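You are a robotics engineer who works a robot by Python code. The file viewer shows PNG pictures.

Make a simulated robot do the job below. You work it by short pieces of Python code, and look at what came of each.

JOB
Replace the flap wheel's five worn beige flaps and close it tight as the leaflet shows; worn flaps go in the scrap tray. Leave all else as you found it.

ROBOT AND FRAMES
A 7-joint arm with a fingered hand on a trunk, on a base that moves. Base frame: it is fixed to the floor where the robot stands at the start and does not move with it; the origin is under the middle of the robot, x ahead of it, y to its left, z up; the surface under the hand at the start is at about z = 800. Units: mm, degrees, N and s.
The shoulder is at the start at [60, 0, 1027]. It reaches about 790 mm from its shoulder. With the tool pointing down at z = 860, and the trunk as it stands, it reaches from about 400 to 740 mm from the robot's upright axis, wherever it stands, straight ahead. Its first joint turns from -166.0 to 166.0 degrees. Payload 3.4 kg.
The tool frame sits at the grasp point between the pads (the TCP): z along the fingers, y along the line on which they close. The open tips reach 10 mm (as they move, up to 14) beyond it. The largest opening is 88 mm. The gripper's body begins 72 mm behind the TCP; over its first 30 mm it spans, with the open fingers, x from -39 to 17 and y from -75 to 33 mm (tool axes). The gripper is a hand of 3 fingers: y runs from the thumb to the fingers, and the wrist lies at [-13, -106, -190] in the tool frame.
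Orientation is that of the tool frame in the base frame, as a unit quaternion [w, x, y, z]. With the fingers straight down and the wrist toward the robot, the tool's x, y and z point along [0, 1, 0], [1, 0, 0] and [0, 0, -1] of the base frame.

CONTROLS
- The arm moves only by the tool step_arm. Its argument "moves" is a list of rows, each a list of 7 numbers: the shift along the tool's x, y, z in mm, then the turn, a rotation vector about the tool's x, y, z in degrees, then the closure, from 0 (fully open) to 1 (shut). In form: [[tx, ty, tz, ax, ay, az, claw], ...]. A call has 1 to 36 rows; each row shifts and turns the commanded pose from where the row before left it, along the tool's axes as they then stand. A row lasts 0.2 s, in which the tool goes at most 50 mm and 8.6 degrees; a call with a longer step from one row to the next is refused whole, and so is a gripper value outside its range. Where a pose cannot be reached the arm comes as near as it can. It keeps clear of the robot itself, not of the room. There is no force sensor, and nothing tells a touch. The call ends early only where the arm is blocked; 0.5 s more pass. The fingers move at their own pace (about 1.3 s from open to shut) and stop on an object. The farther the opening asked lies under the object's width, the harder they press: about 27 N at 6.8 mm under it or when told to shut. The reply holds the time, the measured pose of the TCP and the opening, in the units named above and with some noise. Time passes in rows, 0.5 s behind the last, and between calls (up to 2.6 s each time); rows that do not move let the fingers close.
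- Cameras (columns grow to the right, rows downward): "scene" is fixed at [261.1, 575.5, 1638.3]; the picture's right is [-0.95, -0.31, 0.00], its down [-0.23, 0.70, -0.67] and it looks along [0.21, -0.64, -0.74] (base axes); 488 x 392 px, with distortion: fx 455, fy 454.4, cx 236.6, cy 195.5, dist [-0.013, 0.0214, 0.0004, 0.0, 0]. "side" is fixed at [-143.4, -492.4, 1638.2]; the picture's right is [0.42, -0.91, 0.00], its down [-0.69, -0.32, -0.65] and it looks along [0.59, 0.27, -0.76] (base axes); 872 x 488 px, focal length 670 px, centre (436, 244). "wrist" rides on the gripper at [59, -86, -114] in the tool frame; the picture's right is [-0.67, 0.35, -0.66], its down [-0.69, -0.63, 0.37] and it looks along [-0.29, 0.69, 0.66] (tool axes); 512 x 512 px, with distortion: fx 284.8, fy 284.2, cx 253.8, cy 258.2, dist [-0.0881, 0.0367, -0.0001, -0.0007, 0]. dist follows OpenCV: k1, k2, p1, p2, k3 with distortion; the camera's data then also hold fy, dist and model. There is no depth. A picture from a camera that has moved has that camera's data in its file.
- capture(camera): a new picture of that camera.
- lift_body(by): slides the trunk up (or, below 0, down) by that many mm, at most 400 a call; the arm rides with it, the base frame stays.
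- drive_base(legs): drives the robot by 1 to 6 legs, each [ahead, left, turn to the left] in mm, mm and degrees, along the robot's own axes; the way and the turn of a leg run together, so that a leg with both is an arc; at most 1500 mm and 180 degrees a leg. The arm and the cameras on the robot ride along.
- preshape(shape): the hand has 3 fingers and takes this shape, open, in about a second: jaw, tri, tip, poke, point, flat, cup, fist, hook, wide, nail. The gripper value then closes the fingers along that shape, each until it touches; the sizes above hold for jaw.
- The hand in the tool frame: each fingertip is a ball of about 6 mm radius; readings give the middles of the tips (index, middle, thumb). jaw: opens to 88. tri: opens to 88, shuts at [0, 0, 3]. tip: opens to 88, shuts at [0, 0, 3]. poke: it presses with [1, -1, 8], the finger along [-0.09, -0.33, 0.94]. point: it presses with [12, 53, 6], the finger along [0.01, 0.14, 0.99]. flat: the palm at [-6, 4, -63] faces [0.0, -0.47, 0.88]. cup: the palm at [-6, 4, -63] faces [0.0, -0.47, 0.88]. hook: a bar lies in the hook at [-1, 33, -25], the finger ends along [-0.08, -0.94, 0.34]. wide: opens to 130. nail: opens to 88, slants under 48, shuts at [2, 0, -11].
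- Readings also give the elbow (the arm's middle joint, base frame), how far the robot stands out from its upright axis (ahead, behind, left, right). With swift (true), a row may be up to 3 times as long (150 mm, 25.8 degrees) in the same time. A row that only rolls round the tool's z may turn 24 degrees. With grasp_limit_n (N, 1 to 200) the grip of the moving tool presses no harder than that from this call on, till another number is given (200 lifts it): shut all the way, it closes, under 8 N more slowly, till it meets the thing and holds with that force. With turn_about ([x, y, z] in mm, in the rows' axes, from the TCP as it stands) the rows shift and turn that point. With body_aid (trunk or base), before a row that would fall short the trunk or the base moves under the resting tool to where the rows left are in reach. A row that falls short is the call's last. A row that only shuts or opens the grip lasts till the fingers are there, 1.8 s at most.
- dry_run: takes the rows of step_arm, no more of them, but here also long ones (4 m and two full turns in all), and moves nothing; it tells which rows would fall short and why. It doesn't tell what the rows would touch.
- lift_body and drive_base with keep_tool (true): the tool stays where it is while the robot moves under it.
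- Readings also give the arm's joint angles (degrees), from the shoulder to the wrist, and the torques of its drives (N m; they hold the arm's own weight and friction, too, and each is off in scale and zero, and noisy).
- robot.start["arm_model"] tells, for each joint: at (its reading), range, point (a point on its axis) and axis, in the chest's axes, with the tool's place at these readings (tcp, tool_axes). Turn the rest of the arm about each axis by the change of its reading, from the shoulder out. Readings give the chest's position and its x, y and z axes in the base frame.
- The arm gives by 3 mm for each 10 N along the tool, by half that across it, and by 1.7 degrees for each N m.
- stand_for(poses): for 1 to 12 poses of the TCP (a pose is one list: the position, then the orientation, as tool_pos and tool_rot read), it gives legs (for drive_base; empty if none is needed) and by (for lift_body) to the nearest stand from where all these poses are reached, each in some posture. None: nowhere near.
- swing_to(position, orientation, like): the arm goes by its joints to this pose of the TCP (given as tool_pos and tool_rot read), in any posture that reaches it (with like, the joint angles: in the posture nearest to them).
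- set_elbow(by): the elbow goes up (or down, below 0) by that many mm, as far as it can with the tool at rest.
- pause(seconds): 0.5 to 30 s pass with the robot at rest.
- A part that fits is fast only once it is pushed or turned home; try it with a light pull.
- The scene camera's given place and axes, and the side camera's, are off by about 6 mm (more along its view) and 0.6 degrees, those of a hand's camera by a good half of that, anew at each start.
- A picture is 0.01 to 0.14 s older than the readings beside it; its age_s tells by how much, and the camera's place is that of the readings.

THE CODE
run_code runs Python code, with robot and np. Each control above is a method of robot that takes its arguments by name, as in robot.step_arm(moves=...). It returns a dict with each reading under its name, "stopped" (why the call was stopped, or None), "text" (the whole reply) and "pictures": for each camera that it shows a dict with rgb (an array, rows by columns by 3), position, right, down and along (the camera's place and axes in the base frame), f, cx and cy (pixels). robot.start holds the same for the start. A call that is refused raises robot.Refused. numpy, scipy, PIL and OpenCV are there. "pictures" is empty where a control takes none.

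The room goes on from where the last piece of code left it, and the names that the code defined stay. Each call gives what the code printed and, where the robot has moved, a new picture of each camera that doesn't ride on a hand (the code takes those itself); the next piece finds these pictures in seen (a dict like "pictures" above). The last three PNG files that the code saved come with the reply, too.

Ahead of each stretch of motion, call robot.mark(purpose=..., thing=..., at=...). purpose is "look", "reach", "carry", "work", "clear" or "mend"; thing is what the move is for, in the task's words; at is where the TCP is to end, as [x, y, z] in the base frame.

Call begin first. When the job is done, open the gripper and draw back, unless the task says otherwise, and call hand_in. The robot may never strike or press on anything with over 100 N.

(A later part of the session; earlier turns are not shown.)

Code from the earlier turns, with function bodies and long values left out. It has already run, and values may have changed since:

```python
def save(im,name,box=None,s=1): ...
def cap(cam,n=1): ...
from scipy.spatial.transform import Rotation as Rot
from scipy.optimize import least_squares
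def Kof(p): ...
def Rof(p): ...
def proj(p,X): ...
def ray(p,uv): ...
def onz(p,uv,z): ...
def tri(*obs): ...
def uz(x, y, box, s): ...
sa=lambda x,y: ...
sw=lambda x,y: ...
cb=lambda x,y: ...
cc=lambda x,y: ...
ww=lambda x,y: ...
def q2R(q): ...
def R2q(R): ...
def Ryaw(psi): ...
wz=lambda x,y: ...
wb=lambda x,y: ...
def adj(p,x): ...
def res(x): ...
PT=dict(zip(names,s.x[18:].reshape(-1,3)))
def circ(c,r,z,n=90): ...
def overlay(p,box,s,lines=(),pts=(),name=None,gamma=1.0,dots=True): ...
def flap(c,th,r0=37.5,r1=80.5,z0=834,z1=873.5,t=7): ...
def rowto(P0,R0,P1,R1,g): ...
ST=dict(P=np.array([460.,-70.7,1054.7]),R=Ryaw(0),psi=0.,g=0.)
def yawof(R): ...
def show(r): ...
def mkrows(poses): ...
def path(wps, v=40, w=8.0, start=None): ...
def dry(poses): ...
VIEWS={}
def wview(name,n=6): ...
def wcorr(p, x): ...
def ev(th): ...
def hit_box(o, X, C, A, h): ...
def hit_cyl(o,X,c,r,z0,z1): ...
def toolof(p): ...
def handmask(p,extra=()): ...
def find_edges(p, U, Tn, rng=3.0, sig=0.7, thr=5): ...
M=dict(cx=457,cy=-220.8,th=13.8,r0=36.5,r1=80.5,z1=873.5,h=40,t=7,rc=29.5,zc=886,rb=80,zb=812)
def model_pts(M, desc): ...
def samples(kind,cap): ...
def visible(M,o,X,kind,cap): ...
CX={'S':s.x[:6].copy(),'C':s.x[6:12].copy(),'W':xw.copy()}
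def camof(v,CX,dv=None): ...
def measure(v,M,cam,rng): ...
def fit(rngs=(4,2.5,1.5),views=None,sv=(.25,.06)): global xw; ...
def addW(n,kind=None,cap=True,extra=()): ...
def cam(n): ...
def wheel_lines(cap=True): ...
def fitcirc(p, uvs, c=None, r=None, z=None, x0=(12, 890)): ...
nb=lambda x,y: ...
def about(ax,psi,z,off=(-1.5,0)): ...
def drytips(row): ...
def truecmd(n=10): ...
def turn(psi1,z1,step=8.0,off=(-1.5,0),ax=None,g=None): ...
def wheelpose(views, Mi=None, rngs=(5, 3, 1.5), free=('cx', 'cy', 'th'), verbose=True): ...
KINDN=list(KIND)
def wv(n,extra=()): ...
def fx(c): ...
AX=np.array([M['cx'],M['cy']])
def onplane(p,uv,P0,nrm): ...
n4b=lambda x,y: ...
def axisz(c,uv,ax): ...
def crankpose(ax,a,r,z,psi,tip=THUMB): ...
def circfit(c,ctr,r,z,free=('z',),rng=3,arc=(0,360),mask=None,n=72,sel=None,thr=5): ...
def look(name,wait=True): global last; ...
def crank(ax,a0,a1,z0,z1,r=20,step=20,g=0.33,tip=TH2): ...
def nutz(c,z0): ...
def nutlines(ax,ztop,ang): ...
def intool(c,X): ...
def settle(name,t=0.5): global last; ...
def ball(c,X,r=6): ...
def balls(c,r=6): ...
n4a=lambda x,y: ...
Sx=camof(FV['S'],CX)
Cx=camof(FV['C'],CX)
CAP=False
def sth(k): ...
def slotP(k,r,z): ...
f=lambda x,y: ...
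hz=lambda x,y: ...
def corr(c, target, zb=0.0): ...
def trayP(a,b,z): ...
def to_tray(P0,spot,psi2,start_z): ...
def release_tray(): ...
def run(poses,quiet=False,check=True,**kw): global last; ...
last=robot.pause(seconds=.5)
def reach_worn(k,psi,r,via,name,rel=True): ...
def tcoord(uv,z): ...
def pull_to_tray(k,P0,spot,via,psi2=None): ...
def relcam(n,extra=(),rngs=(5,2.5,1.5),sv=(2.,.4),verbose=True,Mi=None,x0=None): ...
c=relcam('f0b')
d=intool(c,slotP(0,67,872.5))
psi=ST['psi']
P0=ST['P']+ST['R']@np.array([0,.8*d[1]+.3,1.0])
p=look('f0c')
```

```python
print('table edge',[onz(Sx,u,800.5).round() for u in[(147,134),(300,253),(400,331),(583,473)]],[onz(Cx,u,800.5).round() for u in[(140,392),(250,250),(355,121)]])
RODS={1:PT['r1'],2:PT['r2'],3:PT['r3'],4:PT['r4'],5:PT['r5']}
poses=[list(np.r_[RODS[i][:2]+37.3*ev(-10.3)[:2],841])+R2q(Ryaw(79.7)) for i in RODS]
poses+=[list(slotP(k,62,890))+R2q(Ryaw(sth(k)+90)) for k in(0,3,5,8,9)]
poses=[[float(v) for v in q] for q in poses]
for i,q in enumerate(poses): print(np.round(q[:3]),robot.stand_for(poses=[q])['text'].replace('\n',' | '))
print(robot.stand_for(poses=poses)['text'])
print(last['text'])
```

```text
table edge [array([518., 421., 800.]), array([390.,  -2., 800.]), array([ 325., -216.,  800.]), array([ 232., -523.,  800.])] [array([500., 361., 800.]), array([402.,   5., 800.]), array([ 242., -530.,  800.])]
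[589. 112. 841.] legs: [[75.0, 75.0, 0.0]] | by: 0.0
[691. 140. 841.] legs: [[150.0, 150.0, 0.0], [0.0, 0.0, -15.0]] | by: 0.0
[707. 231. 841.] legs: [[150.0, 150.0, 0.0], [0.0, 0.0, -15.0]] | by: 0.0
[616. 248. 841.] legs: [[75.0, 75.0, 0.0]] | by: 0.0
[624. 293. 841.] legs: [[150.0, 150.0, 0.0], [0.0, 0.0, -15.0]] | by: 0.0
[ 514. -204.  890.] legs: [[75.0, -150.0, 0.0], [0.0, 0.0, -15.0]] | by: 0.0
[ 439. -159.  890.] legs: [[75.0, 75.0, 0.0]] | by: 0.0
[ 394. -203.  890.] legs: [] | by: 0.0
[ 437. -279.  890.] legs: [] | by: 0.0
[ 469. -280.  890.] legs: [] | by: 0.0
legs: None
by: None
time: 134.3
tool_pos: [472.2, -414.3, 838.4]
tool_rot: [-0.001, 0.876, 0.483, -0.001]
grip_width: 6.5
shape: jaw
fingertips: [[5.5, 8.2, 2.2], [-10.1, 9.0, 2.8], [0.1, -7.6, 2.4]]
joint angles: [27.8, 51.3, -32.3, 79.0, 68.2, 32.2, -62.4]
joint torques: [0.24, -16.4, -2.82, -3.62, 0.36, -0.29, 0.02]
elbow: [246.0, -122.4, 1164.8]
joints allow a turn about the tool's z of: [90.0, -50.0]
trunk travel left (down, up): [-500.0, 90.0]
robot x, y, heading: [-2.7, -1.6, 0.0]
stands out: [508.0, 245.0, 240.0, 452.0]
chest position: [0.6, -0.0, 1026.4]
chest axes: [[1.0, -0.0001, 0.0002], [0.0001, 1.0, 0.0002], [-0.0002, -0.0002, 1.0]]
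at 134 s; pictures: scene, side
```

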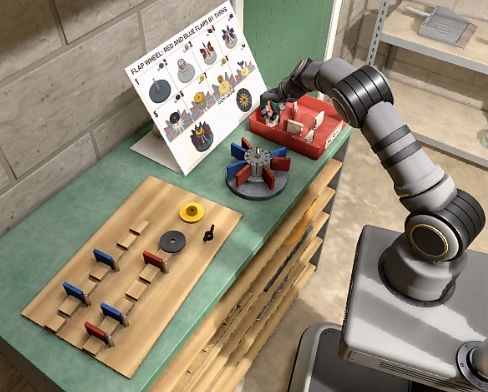

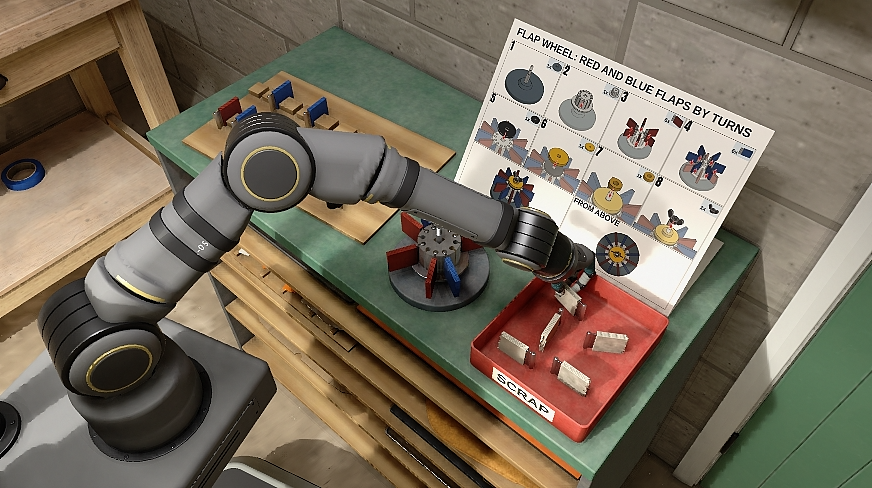

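```python
AM=robot.start['arm_model']; q0=np.array(AM['at']); JP=np.array(AM['point']); JA=np.array(AM['axis']); JA/=np.linalg.norm(JA,axis=1)[:,None]; JR=np.array(AM['range'])
TR0=np.array(AM['tool_axes']).T; TP0=np.array(AM['tcp'])
def fk(q,pts=False):
    R=np.eye(3); t=np.zeros(3); ps=[];ax=[]
    for i in range(7):
        ps.append(R@JP[i]+t); ax.append(R@JA[i])
        Ri=Rot.from_rotvec(JA[i]*np.radians(q[i]-q0[i])).as_matrix(); ti=JP[i]-Ri@JP[i]; t=R@ti+t; R=R@Ri
    return (R@TP0+t,R@TR0,np.array(ps),np.array(ax)) if pts else (R@TP0+t,R@TR0)
P_,R_=fk(last['joint angles']); print(P_+last['chest position'],last['tool_pos'],yawof(R_))
def ik(P,R,qi,margin=3):
    def res(q):
        p,r=fk(q); return np.r_[p-P,100*Rot.from_matrix(r@R.T).as_rotvec()*3,1e-3*(q-qi)]
    def jac(q):
        p,r,ps,ax=fk(q,True); J=np.concatenate([np.cross(ax,p-ps).T,300*ax.T],0)*np.pi/180; return np.r_[J,1e-3*np.eye(7)]
    so=least_squares(res,np.clip(qi,JR[:,0]+margin+.1,JR[:,1]-margin-.1),jac,bounds=(JR[:,0]+margin,JR[:,1]-margin),max_nfev=60); return so.x,np.linalg.norm(so.fun[:6])
def wristpt(P,psi): return np.array(P)+Ryaw(psi)@np.array([-13,-106,-190])
T_=[('r%d'%i,np.r_[RODS[i][:2]+37.3*ev(-10.3)[:2],850],79.7) for i in RODS]+[('s%d'%k,slotP(k,62,900),(sth(k)+90+180)%360-180) for k in(0,3,5,8,9)]
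for n,Pp,ps in T_: print(n,round(ps),wristpt(Pp,ps).round(),np.linalg.norm(wristpt(Pp,ps)-[60,0,1026]).round())
qq=q0.copy(); 
for q4 in(2,10,20,30,45,60): qq[3]=q4; print(q4,np.linalg.norm(fk(qq,True)[2][5]-JP[1]).round())
a=fx('S'); b=fx('C')
print('platform front right',tri((Sx,(275,381)),(Cx,(363,225))), 'front left',onz(Cx,(341,345),800))
print('base',[onz(Cx,u,z).round() for u in[(305,330),(290,385),(325,324)] for z in(150,300)])
save(b[0]['rgb'],'a.png',(240,200,488,392),4); save(a[0]['rgb'],'b.png',(0,280,480,488),2.5)
```

```text
[ 473.65 -413.53  837.7 ] [472.2, -414.3, 838.4] -32.137958821270495
r1 80 [ 583.    5. 1040.] 523.0
r2 80 [ 685.   34. 1040.] 626.0
r3 80 [ 701.  124. 1040.] 653.0
r4 80 [ 610.  141. 1040.] 568.0
r5 80 [ 618.  187. 1040.] 588.0
s0 104 [ 552. -304. 1090.] 582.0
s3 -166 [ 538. -121. 1090.] 497.0
s5 -106 [ 410.  -97. 1090.] 369.0
s8 -16 [ 331. -263. 1090.] 383.0
s9 14 [ 369. -318. 1090.] 448.0
2 572.0
10 575.0
20 574.0
30 569.0
45 554.0
60 529.0
platform front right (array([ 169.11, -113.23,  836.22]), [4.9, 4.9]) front left [172.33 162.5  800.  ]
base [array([ 235., -175.,  150.]), array([237., -99., 300.]), array([241.,  24., 150.]), array([243.,  80., 300.]), array([ 173., -219.,  150.]), array([ 181., -139.,  300.])]
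at 134 s; pictures: a.png, b.png
```

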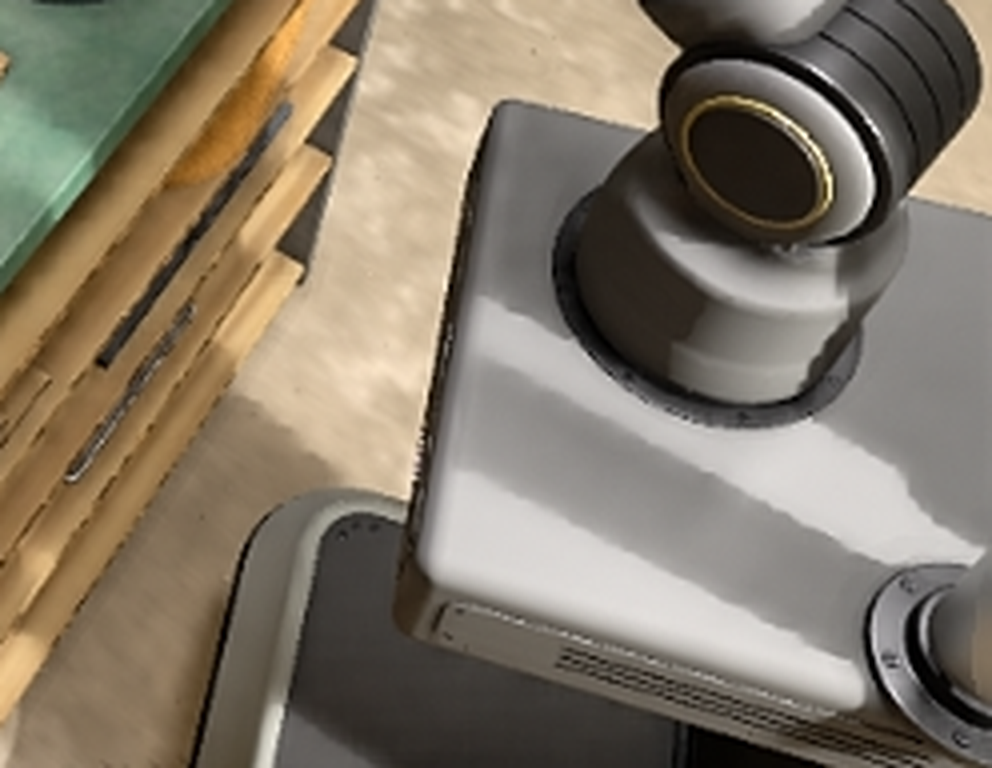

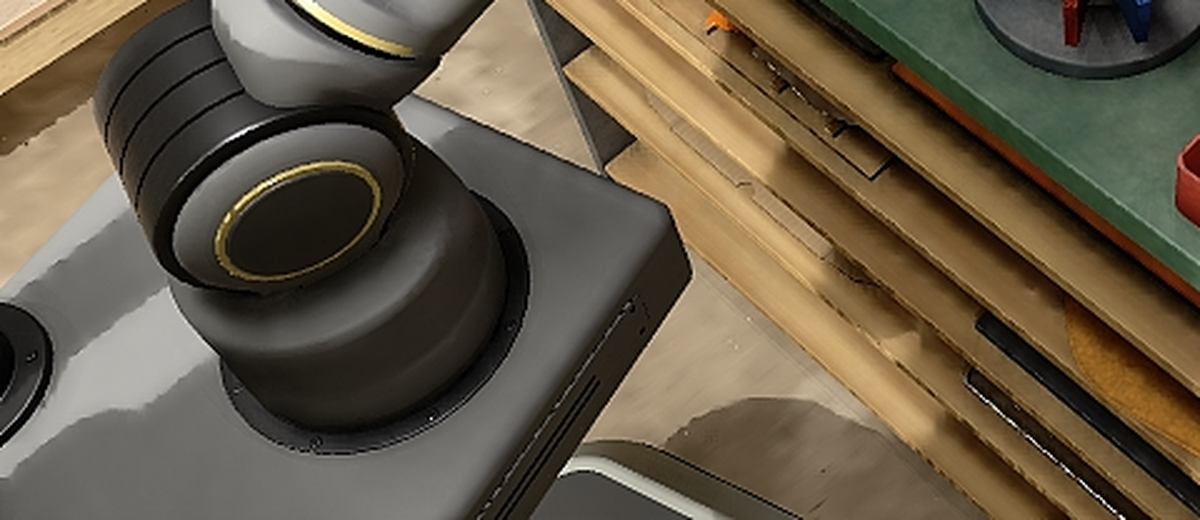

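```python
nrm=np.array([.957,-.29]); tan=np.array([.29,.957])
for nm,X in[('panel L',onz(Sx,(242,348),0)),('panel R',onz(Cx,(316,271),0))]: print(nm,X.round(),X[:2]@nrm,X[:2]@tan)
# shelf fronts: each lies in a vertical plane along the bench; pair lines between cameras
def lineplane(c,u1,u2):
    o,v1=ray(c,u1);_,v2=ray(c,u2); n=np.cross(v1,v2); return o,n/np.linalg.norm(n)
for uv in[(178,195),(195,237),(211,272),(226,308),(242,347)]:
    X=onplane(Sx,uv,np.r_[onz(Sx,(242,348),0)[:2],0],np.r_[tan,0]); print('shelf corner',X.round(),round(X[:2]@nrm))
def trace(stand,seq,qi):
    cx,cy,h,dz=stand; Rb=Rot.from_euler('z',h,degrees=True).as_matrix(); out=[]; q=np.array(qi,float)
    for (n0,P0,p0),(n1,P1,p1) in zip(seq[:-1],seq[1:]):
        worst=0
        for f in np.linspace(0,1,7)[1:]:
            Pp=P0+(P1-P0)*f+[0,0,60*np.sin(np.pi*f)]; ps=p0+(p1-p0)*f
            q,e=ik(Rb.T@(Pp-[cx,cy,1026+dz]),Rb.T@Ryaw(ps),q); worst=max(worst,e)
        out.append((n1,round(worst,1),q.round()))
    return out
TT={n:(n,Pp,ps) for n,Pp,ps in T_}
seq=[('h',np.array([460,-70,1000.]),0)]+[TT[n] for n in['r1','s8','r5','s0','r2','s9','r4','s5','r3','s3']]
for dz in(0,80):
    cen=85*nrm+115*tan; print('stand',cen,dz)
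    for o in trace((cen[0],cen[1],-16.8,dz),seq,q0): print(o)
```

```text
panel L [534. 430.   0.] 386.7070102664865 566.7653606606726
panel R [ 244. -527.    0.] 386.44117632074654 -433.2393270555174
shelf corner [536. 430. 616.] 388
shelf corner [534. 430. 480.] 386
shelf corner [537. 430. 347.] 389
shelf corner [537. 430. 195.] 389
shelf corner [536. 430.   4.] 388
stand [114.69  85.41] 0
('r1', np.float64(0.0), array([ -25.,   34.,  -20.,  102.,   57.,   62., -124.]))
('s8', np.float64(0.0), array([  6.,  23., -47., 114.,  71.,  46., -99.]))
('r5', np.float64(0.0), array([ -37.,   40.,   -7.,   88.,   54.,   48., -100.]))
('s0', np.float64(0.0), array([  16.,   54.,  -22.,   57.,   33.,  106., -157.]))
('r2', np.float64(0.0), array([ -21.,   52.,  -13.,   67.,   52.,   67., -108.]))
('s9', np.float64(0.0), array([  18.,   34.,  -37.,   95.,   64.,   67., -112.]))
('r4', np.float64(0.0), array([ -30.,   37.,   -5.,   93.,   53.,   49., -106.]))
('s5', np.float64(6.0), array([-27.,   3., -45., 132., -50.,  44., 108.]))
('r3', np.float64(31.2), array([-161.,  -81.,  -98.,   75.,  -51.,   55.,  -52.]))
('s3', np.float64(0.0), array([-138.,  -30., -142.,  102.,  -37.,   90.,  159.]))
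stand [114.69  85.41] 80
('r1', np.float64(0.0), array([ -21.,   45.,  -15.,  100.,   64.,   56., -134.]))
('s8', np.float64(0.0), array([  12.,   35.,  -40.,  115.,   89.,   45., -116.]))
('r5', np.float64(0.0), array([ -38.,   51.,   -9.,   86.,   64.,   44., -112.]))
('s0', np.float64(0.0), array([  15.,   62.,  -24.,   59.,   36.,   98., -161.]))
('r2', np.float64(0.0), array([ -21.,   62.,  -13.,   65.,   57.,   62., -114.]))
('s9', np.float64(0.0), array([  20.,   44.,  -34.,   96.,   73.,   62., -123.]))
('r4', np.float64(0.0), array([ -31.,   48.,   -6.,   92.,   63.,   45., -117.]))
('s5', np.float64(23.0), array([-33.,  27., -52., 134., 140., -23., -69.]))
('r3', np.float64(0.0), array([ -39.,   70.,  -32.,   57.,   76.,   66., -107.]))
('s3', np.float64(0.0), array([  9.,  35.,  -2., 103., 156., -73., -28.]))
at 134 s; pictures: none, as the robot has not moved
```

```python
pre=release_tray(); P0=ST['P'].copy()
run(pre+path([(P0+[-5,20,85],-25,.7),((450,-300,975),-5,.7)],start=pre[-1]))
robot.mark(purpose='reach',thing='new red flap',at=[589,112,841])
last=robot.drive_base(legs=[[103,103,-16.8]]); print(last['text'])
```

```text
t 137.5 pos [ 449.7 -301.4  974.3] err [-0.3 -1.4 -0.7] rot err [ 0.07 -0.25  0.22] psi -5.0 w 26.5 stopped None
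  tips [[5.2, 18.4, 3.0], [-11.3, 19.1, 3.0], [-0.1, -19.6, 3.0]] q [17.6, 23.0, -36.2, 95.1, 53.9, 49.4, -74.3] tau [0.46, -10.88, -1.58, -4.23, 0.31, -0.05, 0.09]
time: 139.1
tool_pos: [458.4, -333.7, 973.8]
tool_rot: [0.0, 0.828, 0.561, 0.001]
grip_width: 26.5
shape: jaw
fingertips: [[5.2, 18.4, 3.0], [-11.3, 19.1, 3.0], [-0.1, -19.6, 3.0]]
joint angles: [17.6, 23.1, -36.3, 94.9, 53.7, 49.5, -74.0]
joint torques: [-0.1, -11.39, -1.9, -4.14, 0.31, -0.14, 0.09]
elbow: [266.4, -21.3, 1254.1]
trunk travel left (down, up): [-500.0, 90.0]
robot x, y, heading: [119.7, 86.1, -17.0]
stands out: [500.0, 262.0, 277.0, 351.0]
chest position: [116.6, 86.7, 1026.8]
chest axes: [[0.9564, -0.2922, 0.0002], [0.2922, 0.9564, -0.0002], [-0.0001, 0.0003, 1.0]]
at 139 s; pictures: scene, side
```

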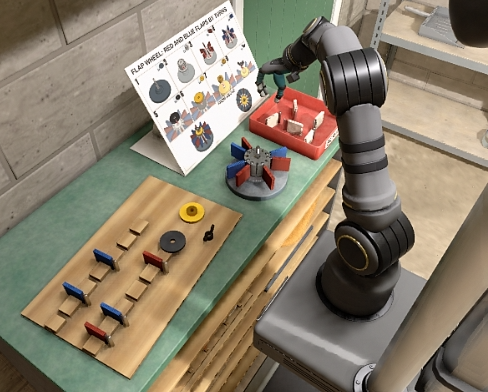

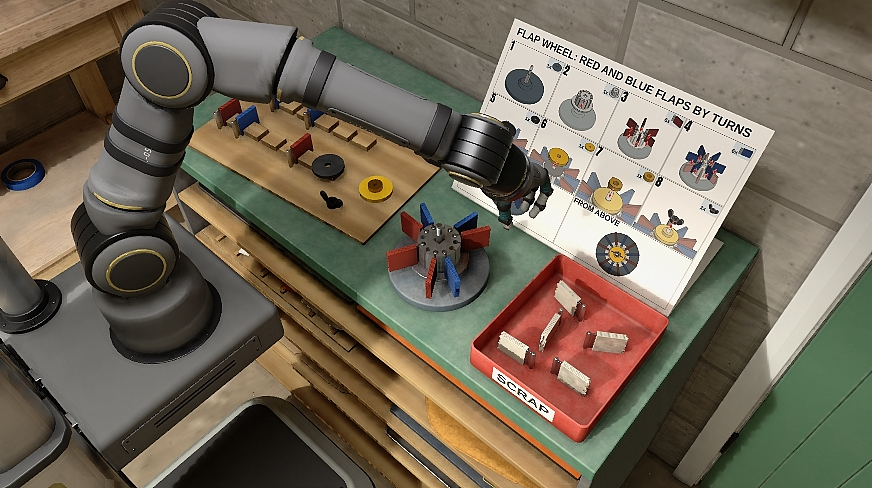

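```python
def resync():
    g=ST['g']
    ex=(drytips([1500,0,0,0,0,0,g]).mean(0)-drytips([-1500,0,0,0,0,0,g]).mean(0))/3000
    ez=(drytips([0,0,1500,0,0,0,g]).mean(0)-drytips([0,0,-1500,0,0,0,g]).mean(0))/3000
    ez/=np.linalg.norm(ez); ex-=ez*(ex@ez); ex/=np.linalg.norm(ex); R=np.stack([ex,np.cross(ez,ex),ez],1)
    ps=yawof(R); ps+=360*round((ST['psi']-ps)/360); ST.update(R=R,psi=ps); ST['P']=truecmd(); print('cmd',ST['P'],ps,np.degrees(ez[:2]))
last=robot.pause(seconds=.5); resync(); show(last)
p=wview('d0'); c=relcam('d0',rngs=(8,4,1.5),sv=(4,.6))
overlay(c,(0,100,300,400),3.3,wheel_lines(False),name='a.png',gamma=.7)
# keyholes and hub rim in the stored views
def fithub(names):
    H=dict(rh=24.7,ro=3.8,zh=874.5,R=32.6,dx=0,dy=0,dth=0); keys=list(H)
    an=np.radians(np.arange(40,321,20)); ar=np.radians(np.arange(0,360,30)[:,None]+np.array([9,15,21])).ravel()
    def pts(H,e=0):
        o=np.array([M['cx']+H['dx'],M['cy']+H['dy'],H['zh']]); X=[]
        for k in range(12):
            t=np.radians(M['th']+H['dth']+30*k); X.append(o+H['rh']*np.array([np.cos(t),np.sin(t),0])+H['ro']*np.stack([np.cos(t+an+e),np.sin(t+an+e),0*an],1))
        t=np.radians(M['th'])+ar+e/8; X.append(o+H['R']*np.stack([np.cos(t),np.sin(t),0*t],1)); return np.concatenate(X)
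    for rng in(2,1.2):
        ob=[]
        for n in names:
            c=VIEWS[n]['rel']; X=pts(H); U=proj(c,X); Tn=proj(c,pts(H,.02))-U; Tn/=np.linalg.norm(Tn,axis=1)[:,None]
            ok=~hit_cyl(np.array(c['position']),X,np.r_[AX,0],6,876,906)&(handmask(VIEWS[n])[np.clip(U[:,1].astype(int),0,511),np.clip(U[:,0].astype(int),0,511)]==0)
            E,N,g,st=find_edges(c,U,Tn,rng); ob.append((c,ok&g,E,N))
        def res(x):
            X=pts(dict(zip(keys,x))); e=np.concatenate([((proj(c,X)-E)*N).sum(1)[ok] for c,ok,E,N in ob]); return np.sign(e)*np.sqrt(np.log1p((e/.35)**2))
        so=least_squares(res,[H[k] for k in keys]); H=dict(zip(keys,so.x))
    print(names,{k:round(float(v),2) for k,v in H.items()},np.median(np.abs(so.fun)).round(2)); return H
for nn in(['f8a'],['f8b'],['f9a'],['f9b'],['f5a'],['f5b'],['f8a','f8b','f9a','f9b','f5a','f5b']): HUB=fithub(nn)
```

```text
cmd [ 459.18 -332.45  974.35] -21.899645460605957 [0.1  0.11]
t 139.6 pos [ 458.2 -333.6  973.9] err [-0.98 -1.15 -0.45] rot err [-0.05  0.01  0.14] psi -21.9 w 26.5 stopped None
  tips [[5.2, 18.4, 3.0], [-11.3, 19.1, 3.0], [-0.1, -19.6, 3.0]] q [17.6, 23.1, -36.3, 94.9, 53.7, 49.5, -74.0] tau [0.0, -11.11, -1.8, -4.17, 0.38, -0.11, 0.08]
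d0 hand true [ 461.25 -332.43  974.45] yaw -21.42 true-read [ 1.9   0.06  1.68 -0.26  0.    0.38] n 63 med 0.25
['f8a'] {'rh': 0.93, 'ro': 0.15, 'zh': 1003.21, 'R': 1.21, 'dx': -82.31, 'dy': 14.78, 'dth': -0.04} 0.21
['f8b'] {'rh': 0.41, 'ro': 0.06, 'zh': 980.61, 'R': 0.53, 'dx': -81.89, 'dy': 14.59, 'dth': -0.01} 0.17
['f9a'] {'rh': 1.91, 'ro': 0.3, 'zh': 996.29, 'R': 2.47, 'dx': -74.31, 'dy': -26.39, 'dth': -0.04} 0.19
['f9b'] {'rh': 0.31, 'ro': 0.05, 'zh': 981.56, 'R': 0.4, 'dx': -79.75, 'dy': -29.51, 'dth': -0.03} 0.24
['f5a'] {'rh': 3.8, 'ro': 0.59, 'zh': 985.67, 'R': 4.93, 'dx': 14.55, 'dy': 70.24, 'dth': -0.05} 0.17
['f5b'] {'rh': 0.15, 'ro': 0.02, 'zh': 980.98, 'R': 0.2, 'dx': 14.65, 'dy': 84.4, 'dth': -0.05} 0.2
['f8a', 'f8b', 'f9a', 'f9b', 'f5a', 'f5b'] {'rh': 25.07, 'ro': 3.94, 'zh': 873.15, 'R': 32.57, 'dx': -0.04, 'dy': 0.01, 'dth': -0.01} 0.3
at 140 s; pictures: scene, side, a.png
```

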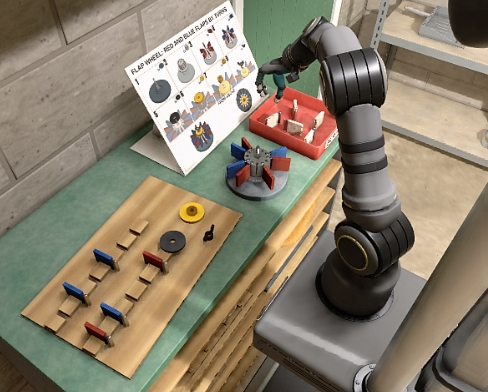

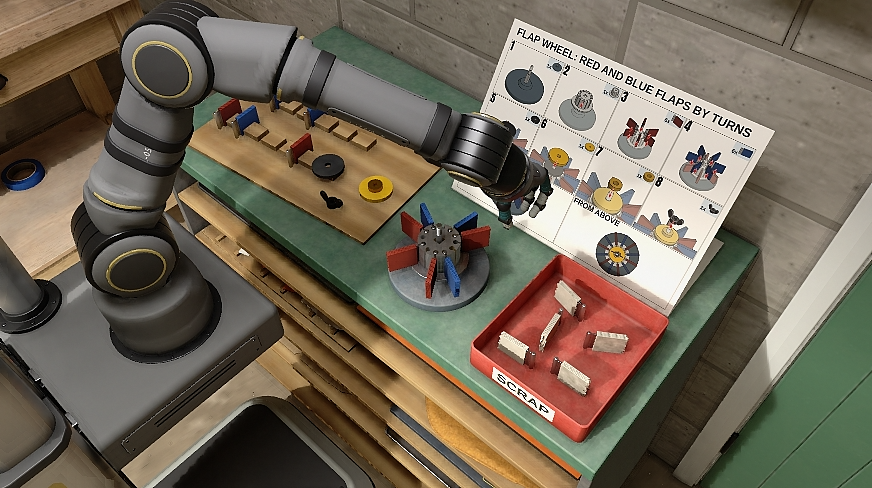

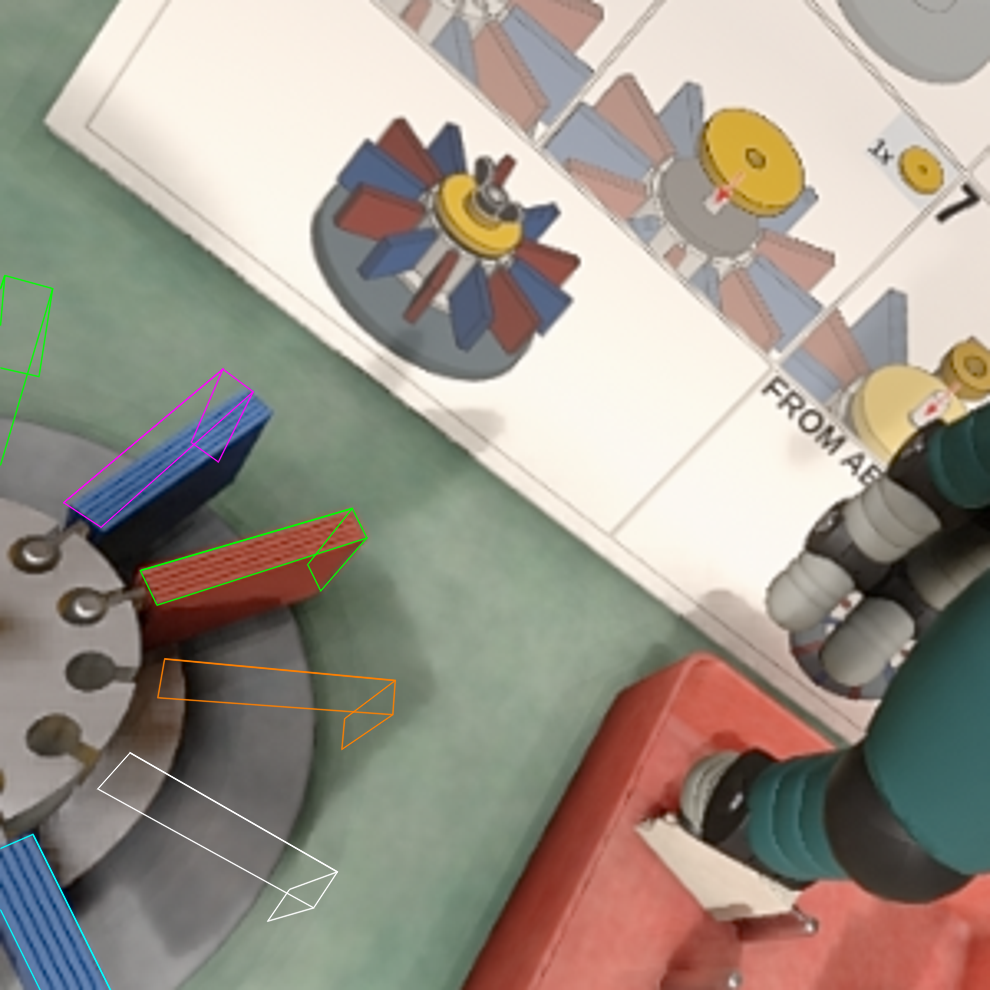

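```python
RH,RO,ZH,RHUB=25.07,3.94,873.15,32.57
_mp=model_pts
def model_pts(M,desc):
    d=np.array(desc,float); X=_mp(M,d); o=np.array([M['cx'],M['cy'],ZH+M['z1']-872.53])
    f=d[:,0]==3; t=np.radians(M['th']+30*d[f,1]); X[f]=o+RH*np.stack([np.cos(t),np.sin(t),0*t],1)+RO*np.stack([np.cos(t+d[f,2]),np.sin(t+d[f,2]),0*t],1)
    f=d[:,0]==4; t=np.radians(M['th'])+d[f,2]; X[f]=o+RHUB*np.stack([np.cos(t),np.sin(t),0*t],1)
    return X
_sm=samples; HUBV=True
def samples(kind,cap):
    D,D2=_sm(kind,cap)
    if not cap and HUBV:
        E=[(3,k,a,0,0) for k in range(12) for a in np.radians(np.arange(45,316,30))]+[(4,0,np.radians(30*k+a),0,0) for k in range(12) for a in(10,15,20)]
        E=np.array(E,float); E2=E.copy(); E2[:,2]+=.01; D=np.r_[D,E]; D2=np.r_[D2,E2]
    return D,D2
_vis=visible
def visible(M,o,X,kind,cap):
    Xs=X+(o-X)/np.linalg.norm(o-X,axis=1)[:,None]*0.6; v=np.ones(len(X),bool); c=np.array([M['cx'],M['cy'],0])
    for k in range(12):
        if kind[k]=='-': continue
        e=ev(M['th']+30*k+M['d%d'%k]); C=c+26*ev(M['th']+30*k)+e*((M['r0']+M['r1'])/2-26)+[0,0,M['z1']-M['h']/2]
        v&=~hit_box(o,Xs,C,np.array([e,[-e[1],e[0],0],[0,0,1]]),np.array([(M['r1']-M['r0'])/2,M['t']/2,M['h']/2])-.03)
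    v&=~hit_cyl(o,Xs,c,RHUB,830,ZH-.05)&~hit_cyl(o,Xs,c,6.5,870,906.5)
    if cap: v&=~hit_cyl(o,Xs,c,M['rc']-.1,870,M['zc']-.1); v&=~hit_cyl(o,Xs,c,14,880,915)
    return v
def relcam(n,extra=(),rngs=(5,2.5,1.5),sv=(2.5,.4),verbose=True,x0=None,keep=True):
    p=VIEWS[n]; c0=wcorr(p,CX['W']); T,R=toolof(p); v=dict(p=p,kind=KINDN,cap=CAP,mask=handmask(p,extra))
    ks=['d%d'%k for k in range(12) if KINDN[k] in 'rb']; d0=np.array([M[k] for k in ks])
    def cm(x):
        dR=Rot.from_rotvec(np.radians(x[3:6])).as_matrix(); return adj(c0,np.r_[x[:3]+(dR-np.eye(3))@(c0['position']-T),x[3:6]])
    def mm(x): m=dict(M); m.update(zip(ks,x[6:])); return m
    best=None
    for st in [np.zeros(6)]+[np.r_[1.8*ev(a),0,0,0] for a in(0,120,240)]+([x0[:6]] if x0 is not None else []):
        x=np.r_[st+np.r_[ODO,0,0,0],d0]
        for rng in rngs:
            measure(v,mm(x),cm(x),rng); D,E,N=v['m']; wt=np.where(D[:,0]>=3,.9,.5)
            def res(x):
                e=((proj(cm(x),model_pts(mm(x),D))-E)*N).sum(1); return np.r_[np.sign(e)*np.sqrt(np.log1p((e/(.27*rng))**2))*wt,(x[:3]-ODO)/sv[0],x[3:6]/sv[1],(x[6:]-d0)/2]
            so=least_squares(res,x,max_nfev=12); x=so.x
        e=np.abs(so.fun[:len(D)]/wt); sc=(e<.7).sum()-.5*(so.fun[len(D):]**2).sum()
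        if best is None or sc>best[0]: best=(sc,x,len(D),np.median(e))
    x=best[1]; c=cm(x); c['T']=T+x[:3]; c['R']=Rot.from_rotvec(np.radians(x[3:6])).as_matrix()@R; c['x']=x[:6]; p['rel']=c
    if keep: M.update(zip(ks,x[6:]))
    if verbose: print(n,'hand true',c['T'],'yaw',round(yawof(c['R']),2),'true-read',x[:6],'n',best[2],'med',best[3].round(2),'play',x[6:].round(1))
    return c
ODO=np.zeros(3); M['d11']=-4.
c=relcam('d0'); 
def hub_lines(): return [circ(slotP(k,RH,0),RO,ZH,24) for k in range(12)]+[circ(AX,RHUB,ZH)]
overlay(c,(0,180,160,400),4.5,wheel_lines(False)+hub_lines(),name='c.png',gamma=.7)
# single flap: origin at the rod's foot, x outward, z up
FL=dict(a0=M['r0']-RH,a1=M['r1']-RH,t=M['t'],h=M['h'],rr=3.3,rt=2.0,ch=1.3)
def flap_samples(O,Rf,o,F=None):
    F=F or FL; oc=Rf.T@(o-O); A=[];B=[]; a0,a1,t,h=F['a0'],F['a1'],F['t']/2,F['h']
    def seg(p,q,n,lo=.08,hi=.92):
        p=np.array(p,float);q=np.array(q,float)
        for f in np.linspace(lo,hi,n): A.append(p+(q-p)*f); B.append(p+(q-p)*(f+.01))
    for sd in(-t,t):
        for z in(0,h): seg((a0,sd,z),(a1,sd,z),12)
        for a in(a0,a1): seg((a,sd,0),(a,sd,h),9)
    for a in(a0,a1): seg((a,-t,h),(a,t,h),4,.2,.8)
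    nb_=len(A); ph=np.arctan2(oc[1],oc[0]); dl=np.arccos(F['rr']/np.hypot(oc[0],oc[1]))
    for sg in(-1,1):
        x,y=F['rr']*np.cos(ph+sg*dl),F['rr']*np.sin(ph+sg*dl)
        if x<0: seg((x,y,2),(x,y,h-2),14,0,1)
    for a in ph+np.radians(np.linspace(-60,60,7)):
        for L,e in((A,0),(B,.02)): L.append(np.array([F['rr']*np.cos(a+e),F['rr']*np.sin(a+e),F['ch']]))
    return np.array(A),np.array(B),oc
def flapfit(c,O,Rf,mask=None,sp=(3,3,3),sr=(3,3,3),rngs=(6,3,1.5),zmin=-1,verbose=True,multi=True):
    o=np.array(c['position']); O=np.array(O,float); best=None
    pose=lambda x:(O+Rf@x[:3],Rf@Rot.from_rotvec(np.radians(x[3:])).as_matrix())
    for x in [np.zeros(6)]+([np.r_[1.8*ev(a),0,0,0] for a in(0,90,180,270)] if multi else []):
        for rng in rngs:
            O1,R1=pose(x); A,B,oc=flap_samples(O1,R1,o); As=A+(oc-A)/np.linalg.norm(oc-A,axis=1)[:,None]*.5
            ok=~hit_box(oc,As,np.array([(FL['a0']+FL['a1'])/2,0,FL['h']/2]),np.eye(3),np.array([FL['a1']-FL['a0'],FL['t'],FL['h']])/2-.02)
            ok&=~(hit_cyl(oc,As,np.zeros(3),FL['rr']+.5,0,FL['h'])&(A[:,0]>6))&~(hit_box(oc,As,np.array([6,0,20]),np.eye(3),np.array([5.3,1,19.7]))&(A[:,0]>6))&(A[:,2]>zmin)
            U=proj(c,O1+A@R1.T); Tn=proj(c,O1+B@R1.T)-U; Tn/=np.linalg.norm(Tn,axis=1)[:,None]; ok&=(U>4).all(1)&(U<507).all(1)
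            if mask is not None: ok&=mask[np.clip(U[:,1].astype(int),0,511),np.clip(U[:,0].astype(int),0,511)]==0
            E,N,g,st=find_edges(c,U[ok],Tn[ok],rng); A=A[ok][g];E=E[g];N=N[g]
            def res(x):
                O1,R1=pose(x); e=((proj(c,O1+A@R1.T)-E)*N).sum(1); return np.r_[np.sign(e)*np.sqrt(np.log1p((e/(.27*rng))**2))*.7,x[:3]/sp,x[3:]/sr]
            so=least_squares(res,x,max_nfev=20); x=so.x
        e=np.abs(so.fun[:-6])/.7; sc=(e<.7).sum()-.5*(so.fun[-6:]**2).sum()
        if best is None or sc>best[0]: best=(sc,x,len(A),np.median(e),np.sqrt(np.diag(np.linalg.inv(so.jac.T@so.jac))))
    O1,R1=pose(best[1])
    if verbose: print('flap foot',O1,'dir',np.degrees(np.arctan2(R1[1,0],R1[0,0])).round(2),'lean(deg, base xy)',np.degrees(R1[:2,2]),'n',best[2],'med',best[3].round(2),'sd',best[4])
    return O1,R1
def Rflap(th): return Rot.from_euler('z',th,degrees=True).as_matrix()
def flap_lines(O,Rf):
    a0,a1,t,h=FL['a0'],FL['a1'],FL['t']/2,FL['h']; f=lambda L:O+np.array(L,float)@Rf.T
    return [f([(a0,t,h),(a1,t,h),(a1,-t,h),(a0,-t,h),(a0,t,h),(a0,t,0),(a1,t,0),(a1,t,h)]),f([(a0,-t,h),(a0,-t,0),(a1,-t,0),(a1,-t,h)]),f(circ((0,0),FL['rr'],FL['ch'],24)),f(circ((0,0),FL['rt'],h,24)),f(circ((0,0),FL['rr'],h-FL['ch'],24))]
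c=cam('n13'); O,Rf=flapfit(c,[553,119,806],Rflap(-10.5),sr=(.5,.5,2)); overlay(c,(45,55,165,165),9,flap_lines(O,Rf),name='a.png',gamma=.8)
c=cam('w3'); O,Rf=flapfit(c,[553,119,806],Rflap(-10.5),sr=(.5,.5,2)); overlay(c,(70,160,210,290),8,flap_lines(O,Rf),name='b.png',gamma=.8)
```

```text
d0 hand true [ 461.14 -332.82  974.83] yaw -21.27 true-read [ 1.8  -0.32  2.06 -0.13 -0.09  0.53] n 137 med 0.29 play [ 0.2 -0.1  0.1 -0.1  0.   0.1 -6.2]
flap foot [552.31 120.24 805.17] dir -10.45 lean(deg, base xy) [-0.45 -0.06] n 73 med 0.3 sd [0.47 0.22 0.43 0.21 0.27 0.15]
flap foot [552.68 119.62 805.38] dir -10.46 lean(deg, base xy) [-0.77  0.14] n 82 med 0.32 sd [0.27 0.09 0.36 0.14 0.27 0.11]
at 140 s; pictures: c.png, a.png, b.png
```

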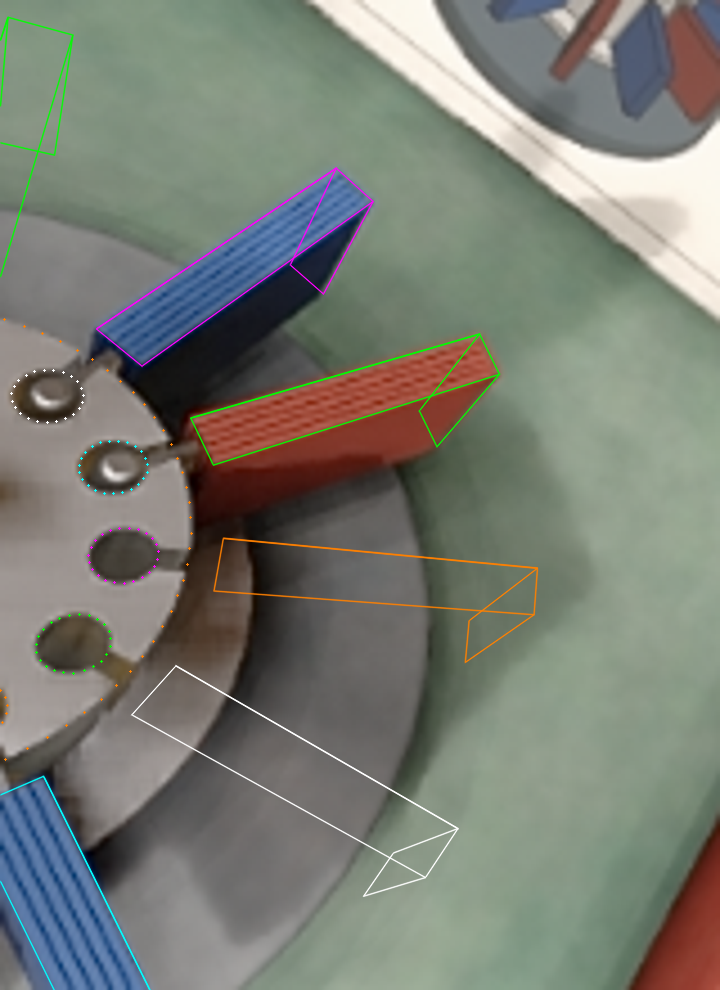

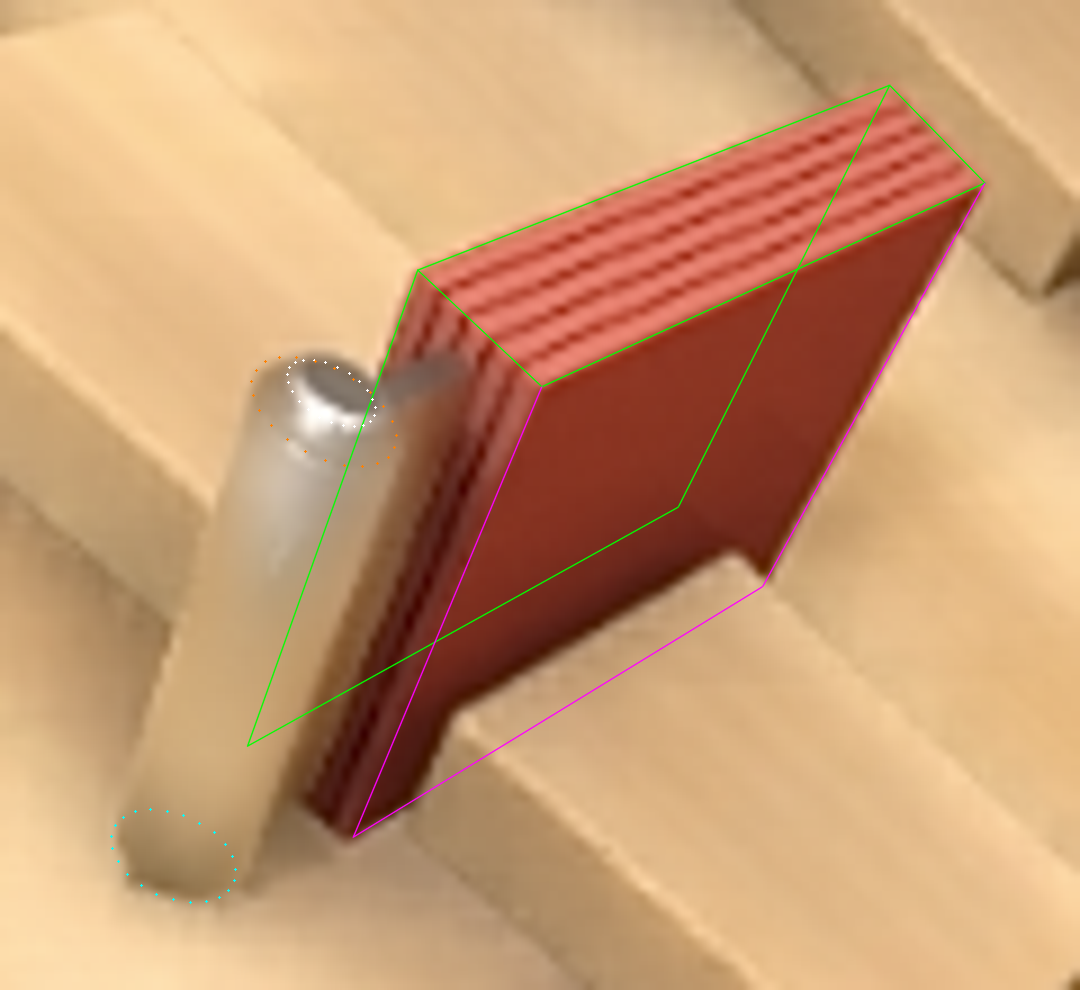

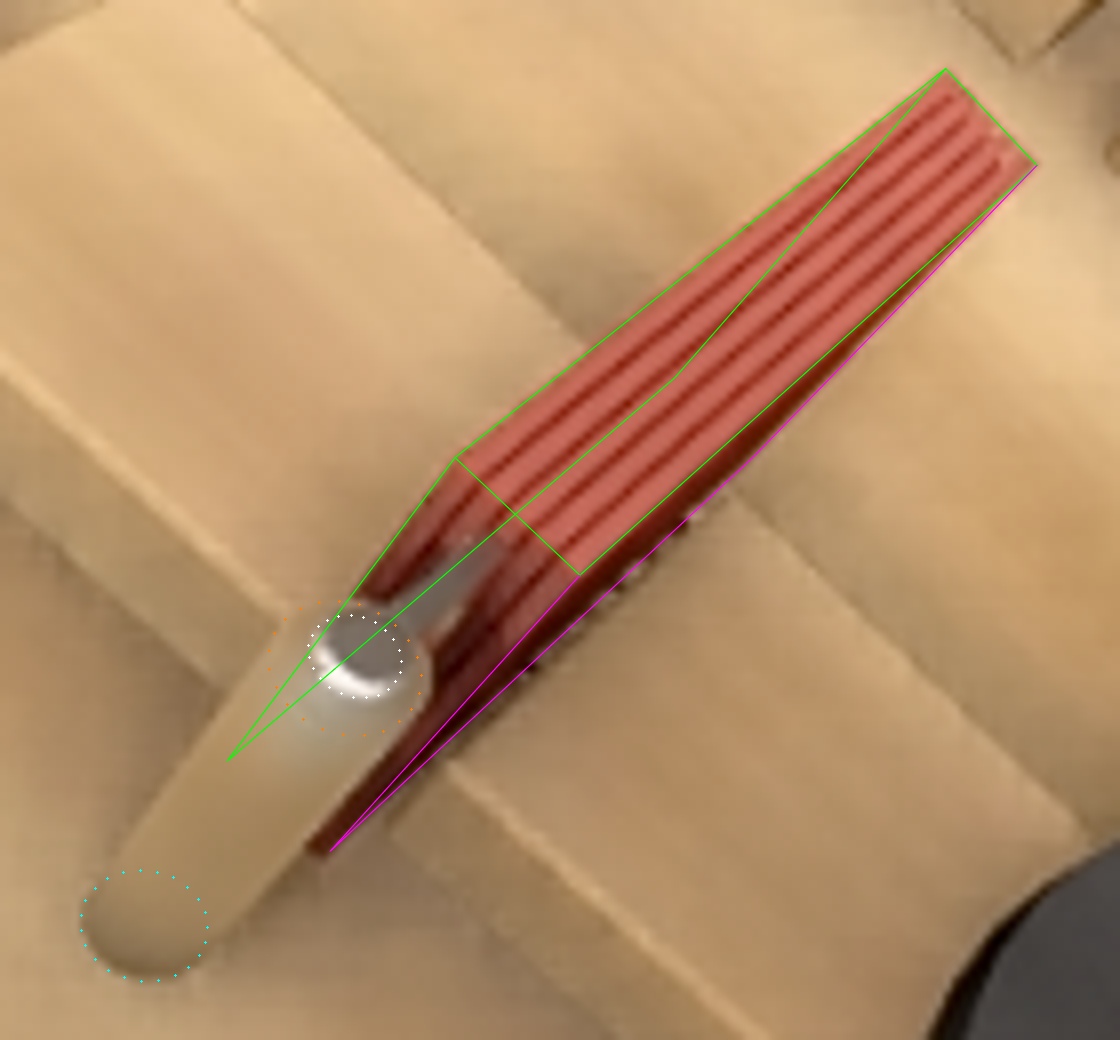

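```python
GA=37.   # grip point, mm outward from the rod
BD=-10.45
def hover_new(i,via,foot=None):
    foot=np.r_[RODS[i][:2],805.6] if foot is None else foot
    tg=foot+GA*ev(BD)+[0,0,60]-ODO; psi=BD+90+360*round((ST['psi']*0)/360)
    robot.mark(purpose='reach',thing='new %s flap'%('red' if i in(1,5) else 'blue'),at=list(tg-[0,0,25]))
    run(path(via+[(tg+[-3,-8,26],psi-1,.74,30),(tg,psi,.74,16)],v=42))
    p=look('b%da'%i); c=cam('b%da'%i); c['T'],c['R']=toolof(p)
    O,Rf=flapfit(c,foot-ODO,Rflap(BD),mask=handmask(p),sp=(4,4,2),sr=(.7,.7,2),zmin=-1)
    print('foot in tool',intool(c,O)); overlay(c,(90,220,290,420),5,flap_lines(O,Rf)+balls(c),name='a.png',gamma=.8); return c,O,Rf
RODS[1]=np.array([552.6,119.8,0])
c,O,Rf=hover_new(1,[((490,-170,965),15,.72)])
```

```text
t 143.3 pos [588.8 112.6 866.3] err [-0.19 -0.49  0.7 ] rot err [-0.1   0.12  0.24] psi 79.5 w 23.6 stopped None
  tips [[5.3, 17.7, 3.1], [-10.2, 18.1, 3.1], [0.9, -17.9, 3.0]] q [-11.7, 30.0, -4.0, 101.7, 47.7, 58.2, -118.2] tau [0.24, -12.03, -0.14, -3.55, 0.4, 0.16, 0.05]
flap foot [552.92 120.88 804.4 ] dir -10.58 lean(deg, base xy) [-0.22 -0.03] n 39 med 0.15 sd [0.19 0.68 1.37 0.41 0.36 0.48]
foot in tool [36.98  1.14 60.81]
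at 143 s; pictures: scene, side, a.png
```

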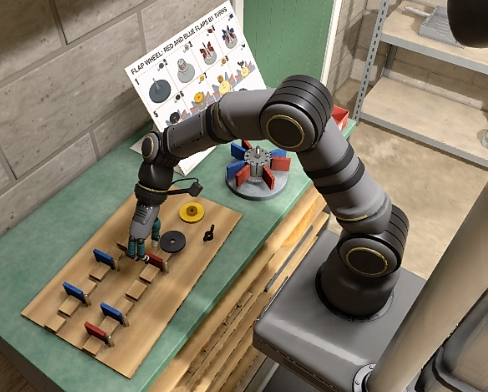

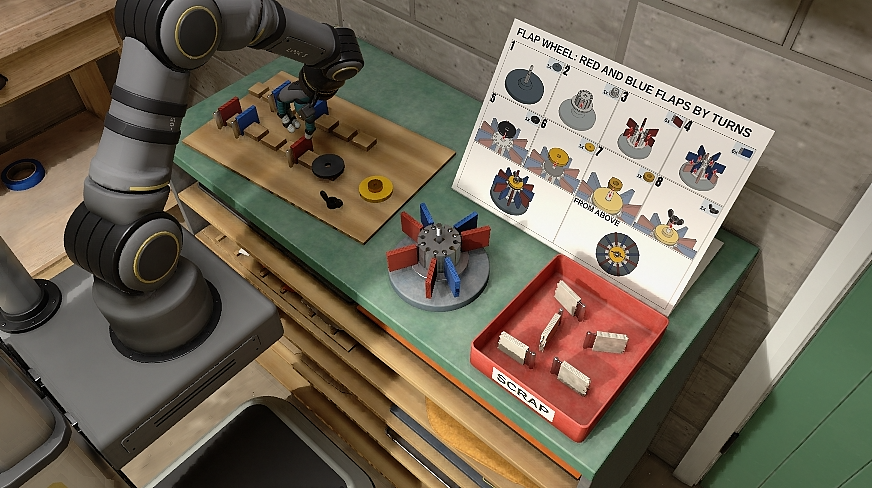

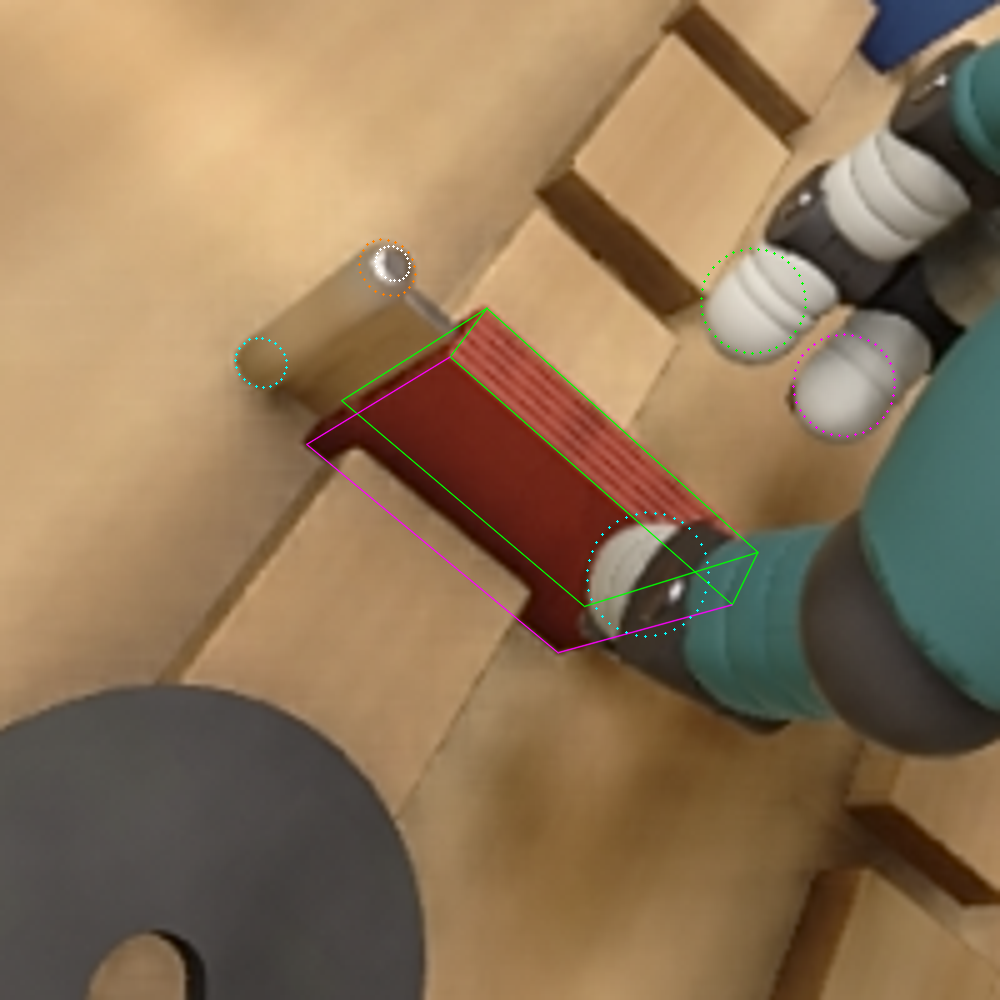

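```python
def pick_new(i,c,O,force=9):
    psi=ST['psi']; d=intool(c,O); tg=ST['P']+ST['R']@np.array([d[0]-GA,.7*(d[1]+.5),d[2]-34.0+.7]); z0=ST['P'][2]
    assert np.linalg.norm((tg-ST['P'])[:2])<7
    run([(np.r_[tg[:2],z],psi,g) for z,g in[(z0-7,.76),(z0-16,.78),(tg[2]+3,.8),(tg[2],.8)]])
    p=look('b%db'%i); c=cam('b%db'%i); c['T'],c['R']=toolof(p)
    O,Rf=flapfit(c,O,Rflap(BD),mask=handmask(p),sp=(2,2,1),sr=(.7,.7,1)); d=intool(c,O); print('foot in tool',d)
    assert abs(d[1])<3.5
    P0=ST['P']+ST['R']@np.array([0,.8*(d[1]+.5),0])
    run([(P0,psi,.88),(P0,psi,1.),(P0,psi,1.),(P0,psi,1.)],grasp_limit_n=force)
    p=look('b%dc'%i); c=cam('b%dc'%i); c['T'],c['R']=toolof(p)
    O,Rf=flapfit(c,O,Rflap(BD),mask=handmask(p),sp=(2,2,1),sr=(2,1,1)); inhand(c,O,Rf)
    overlay(c,(120,220,290,390),6,flap_lines(O,Rf)+balls(c),name='b.png',gamma=.8)
    return P0
RF0=np.array([[-1,0,0],[0,1,0],[0,0,-1.]])  # flap axes in the tool, ideal
HOLD={}
def inhand(c,O,Rf):
    HOLD['O']=intool(c,O); HOLD['R']=c['R'].T@Rf
    print('in hand: foot',HOLD['O'],'turn about tool xyz',np.degrees(Rot.from_matrix(HOLD['R']@RF0.T).as_rotvec()))
P0=pick_new(1,c,O)
```

```text
t 144.6 pos [590.4 113.8 838. ] err [ 1.18 -0.41 -0.09] rot err [-0.1   0.12  0.12] psi 79.5 w 18.6 stopped None
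  tips [[5.7, 10.2, 2.3], [-8.4, 13.2, 2.2], [1.3, -9.2, 1.4]] q [-10.9, 33.5, -3.0, 101.9, 49.3, 55.4, -121.1] tau [-0.15, -13.23, 0.1, -3.23, 0.37, 0.24, 0.09]
flap foot [553.48 120.49 803.74] dir -10.39 lean(deg, base xy) [-0.25  0.2 ] n 31 med 0.39 sd [0.15 0.48 0.78 0.45 0.34 0.79]
foot in tool [37.33  1.2  35.09]
t 146.5 pos [589.3 115.5 838.6] err [-0.16 -0.05  0.51] rot err [-0.1   0.12  0.12] psi 79.5 w 7.3 stopped None
  tips [[4.8, 5.9, 1.6], [-8.9, 6.0, 3.3], [-0.6, -10.4, 2.8]] q [-11.1, 33.4, -2.9, 102.1, 49.3, 55.2, -121.1] tau [-0.17, -13.16, 0.17, -3.29, 0.31, 0.24, 0.1]
flap foot [554.33 122.66 803.16] dir -10.45 lean(deg, base xy) [-1.15  0.16] n 34 med 0.39 sd [0.16 0.49 0.81 0.63 0.35 0.87]
in hand: foot [36.43  1.24 34.46] turn about tool xyz [-0.23 -1.18  0.24]
at 146 s; pictures: scene, side, b.png
```

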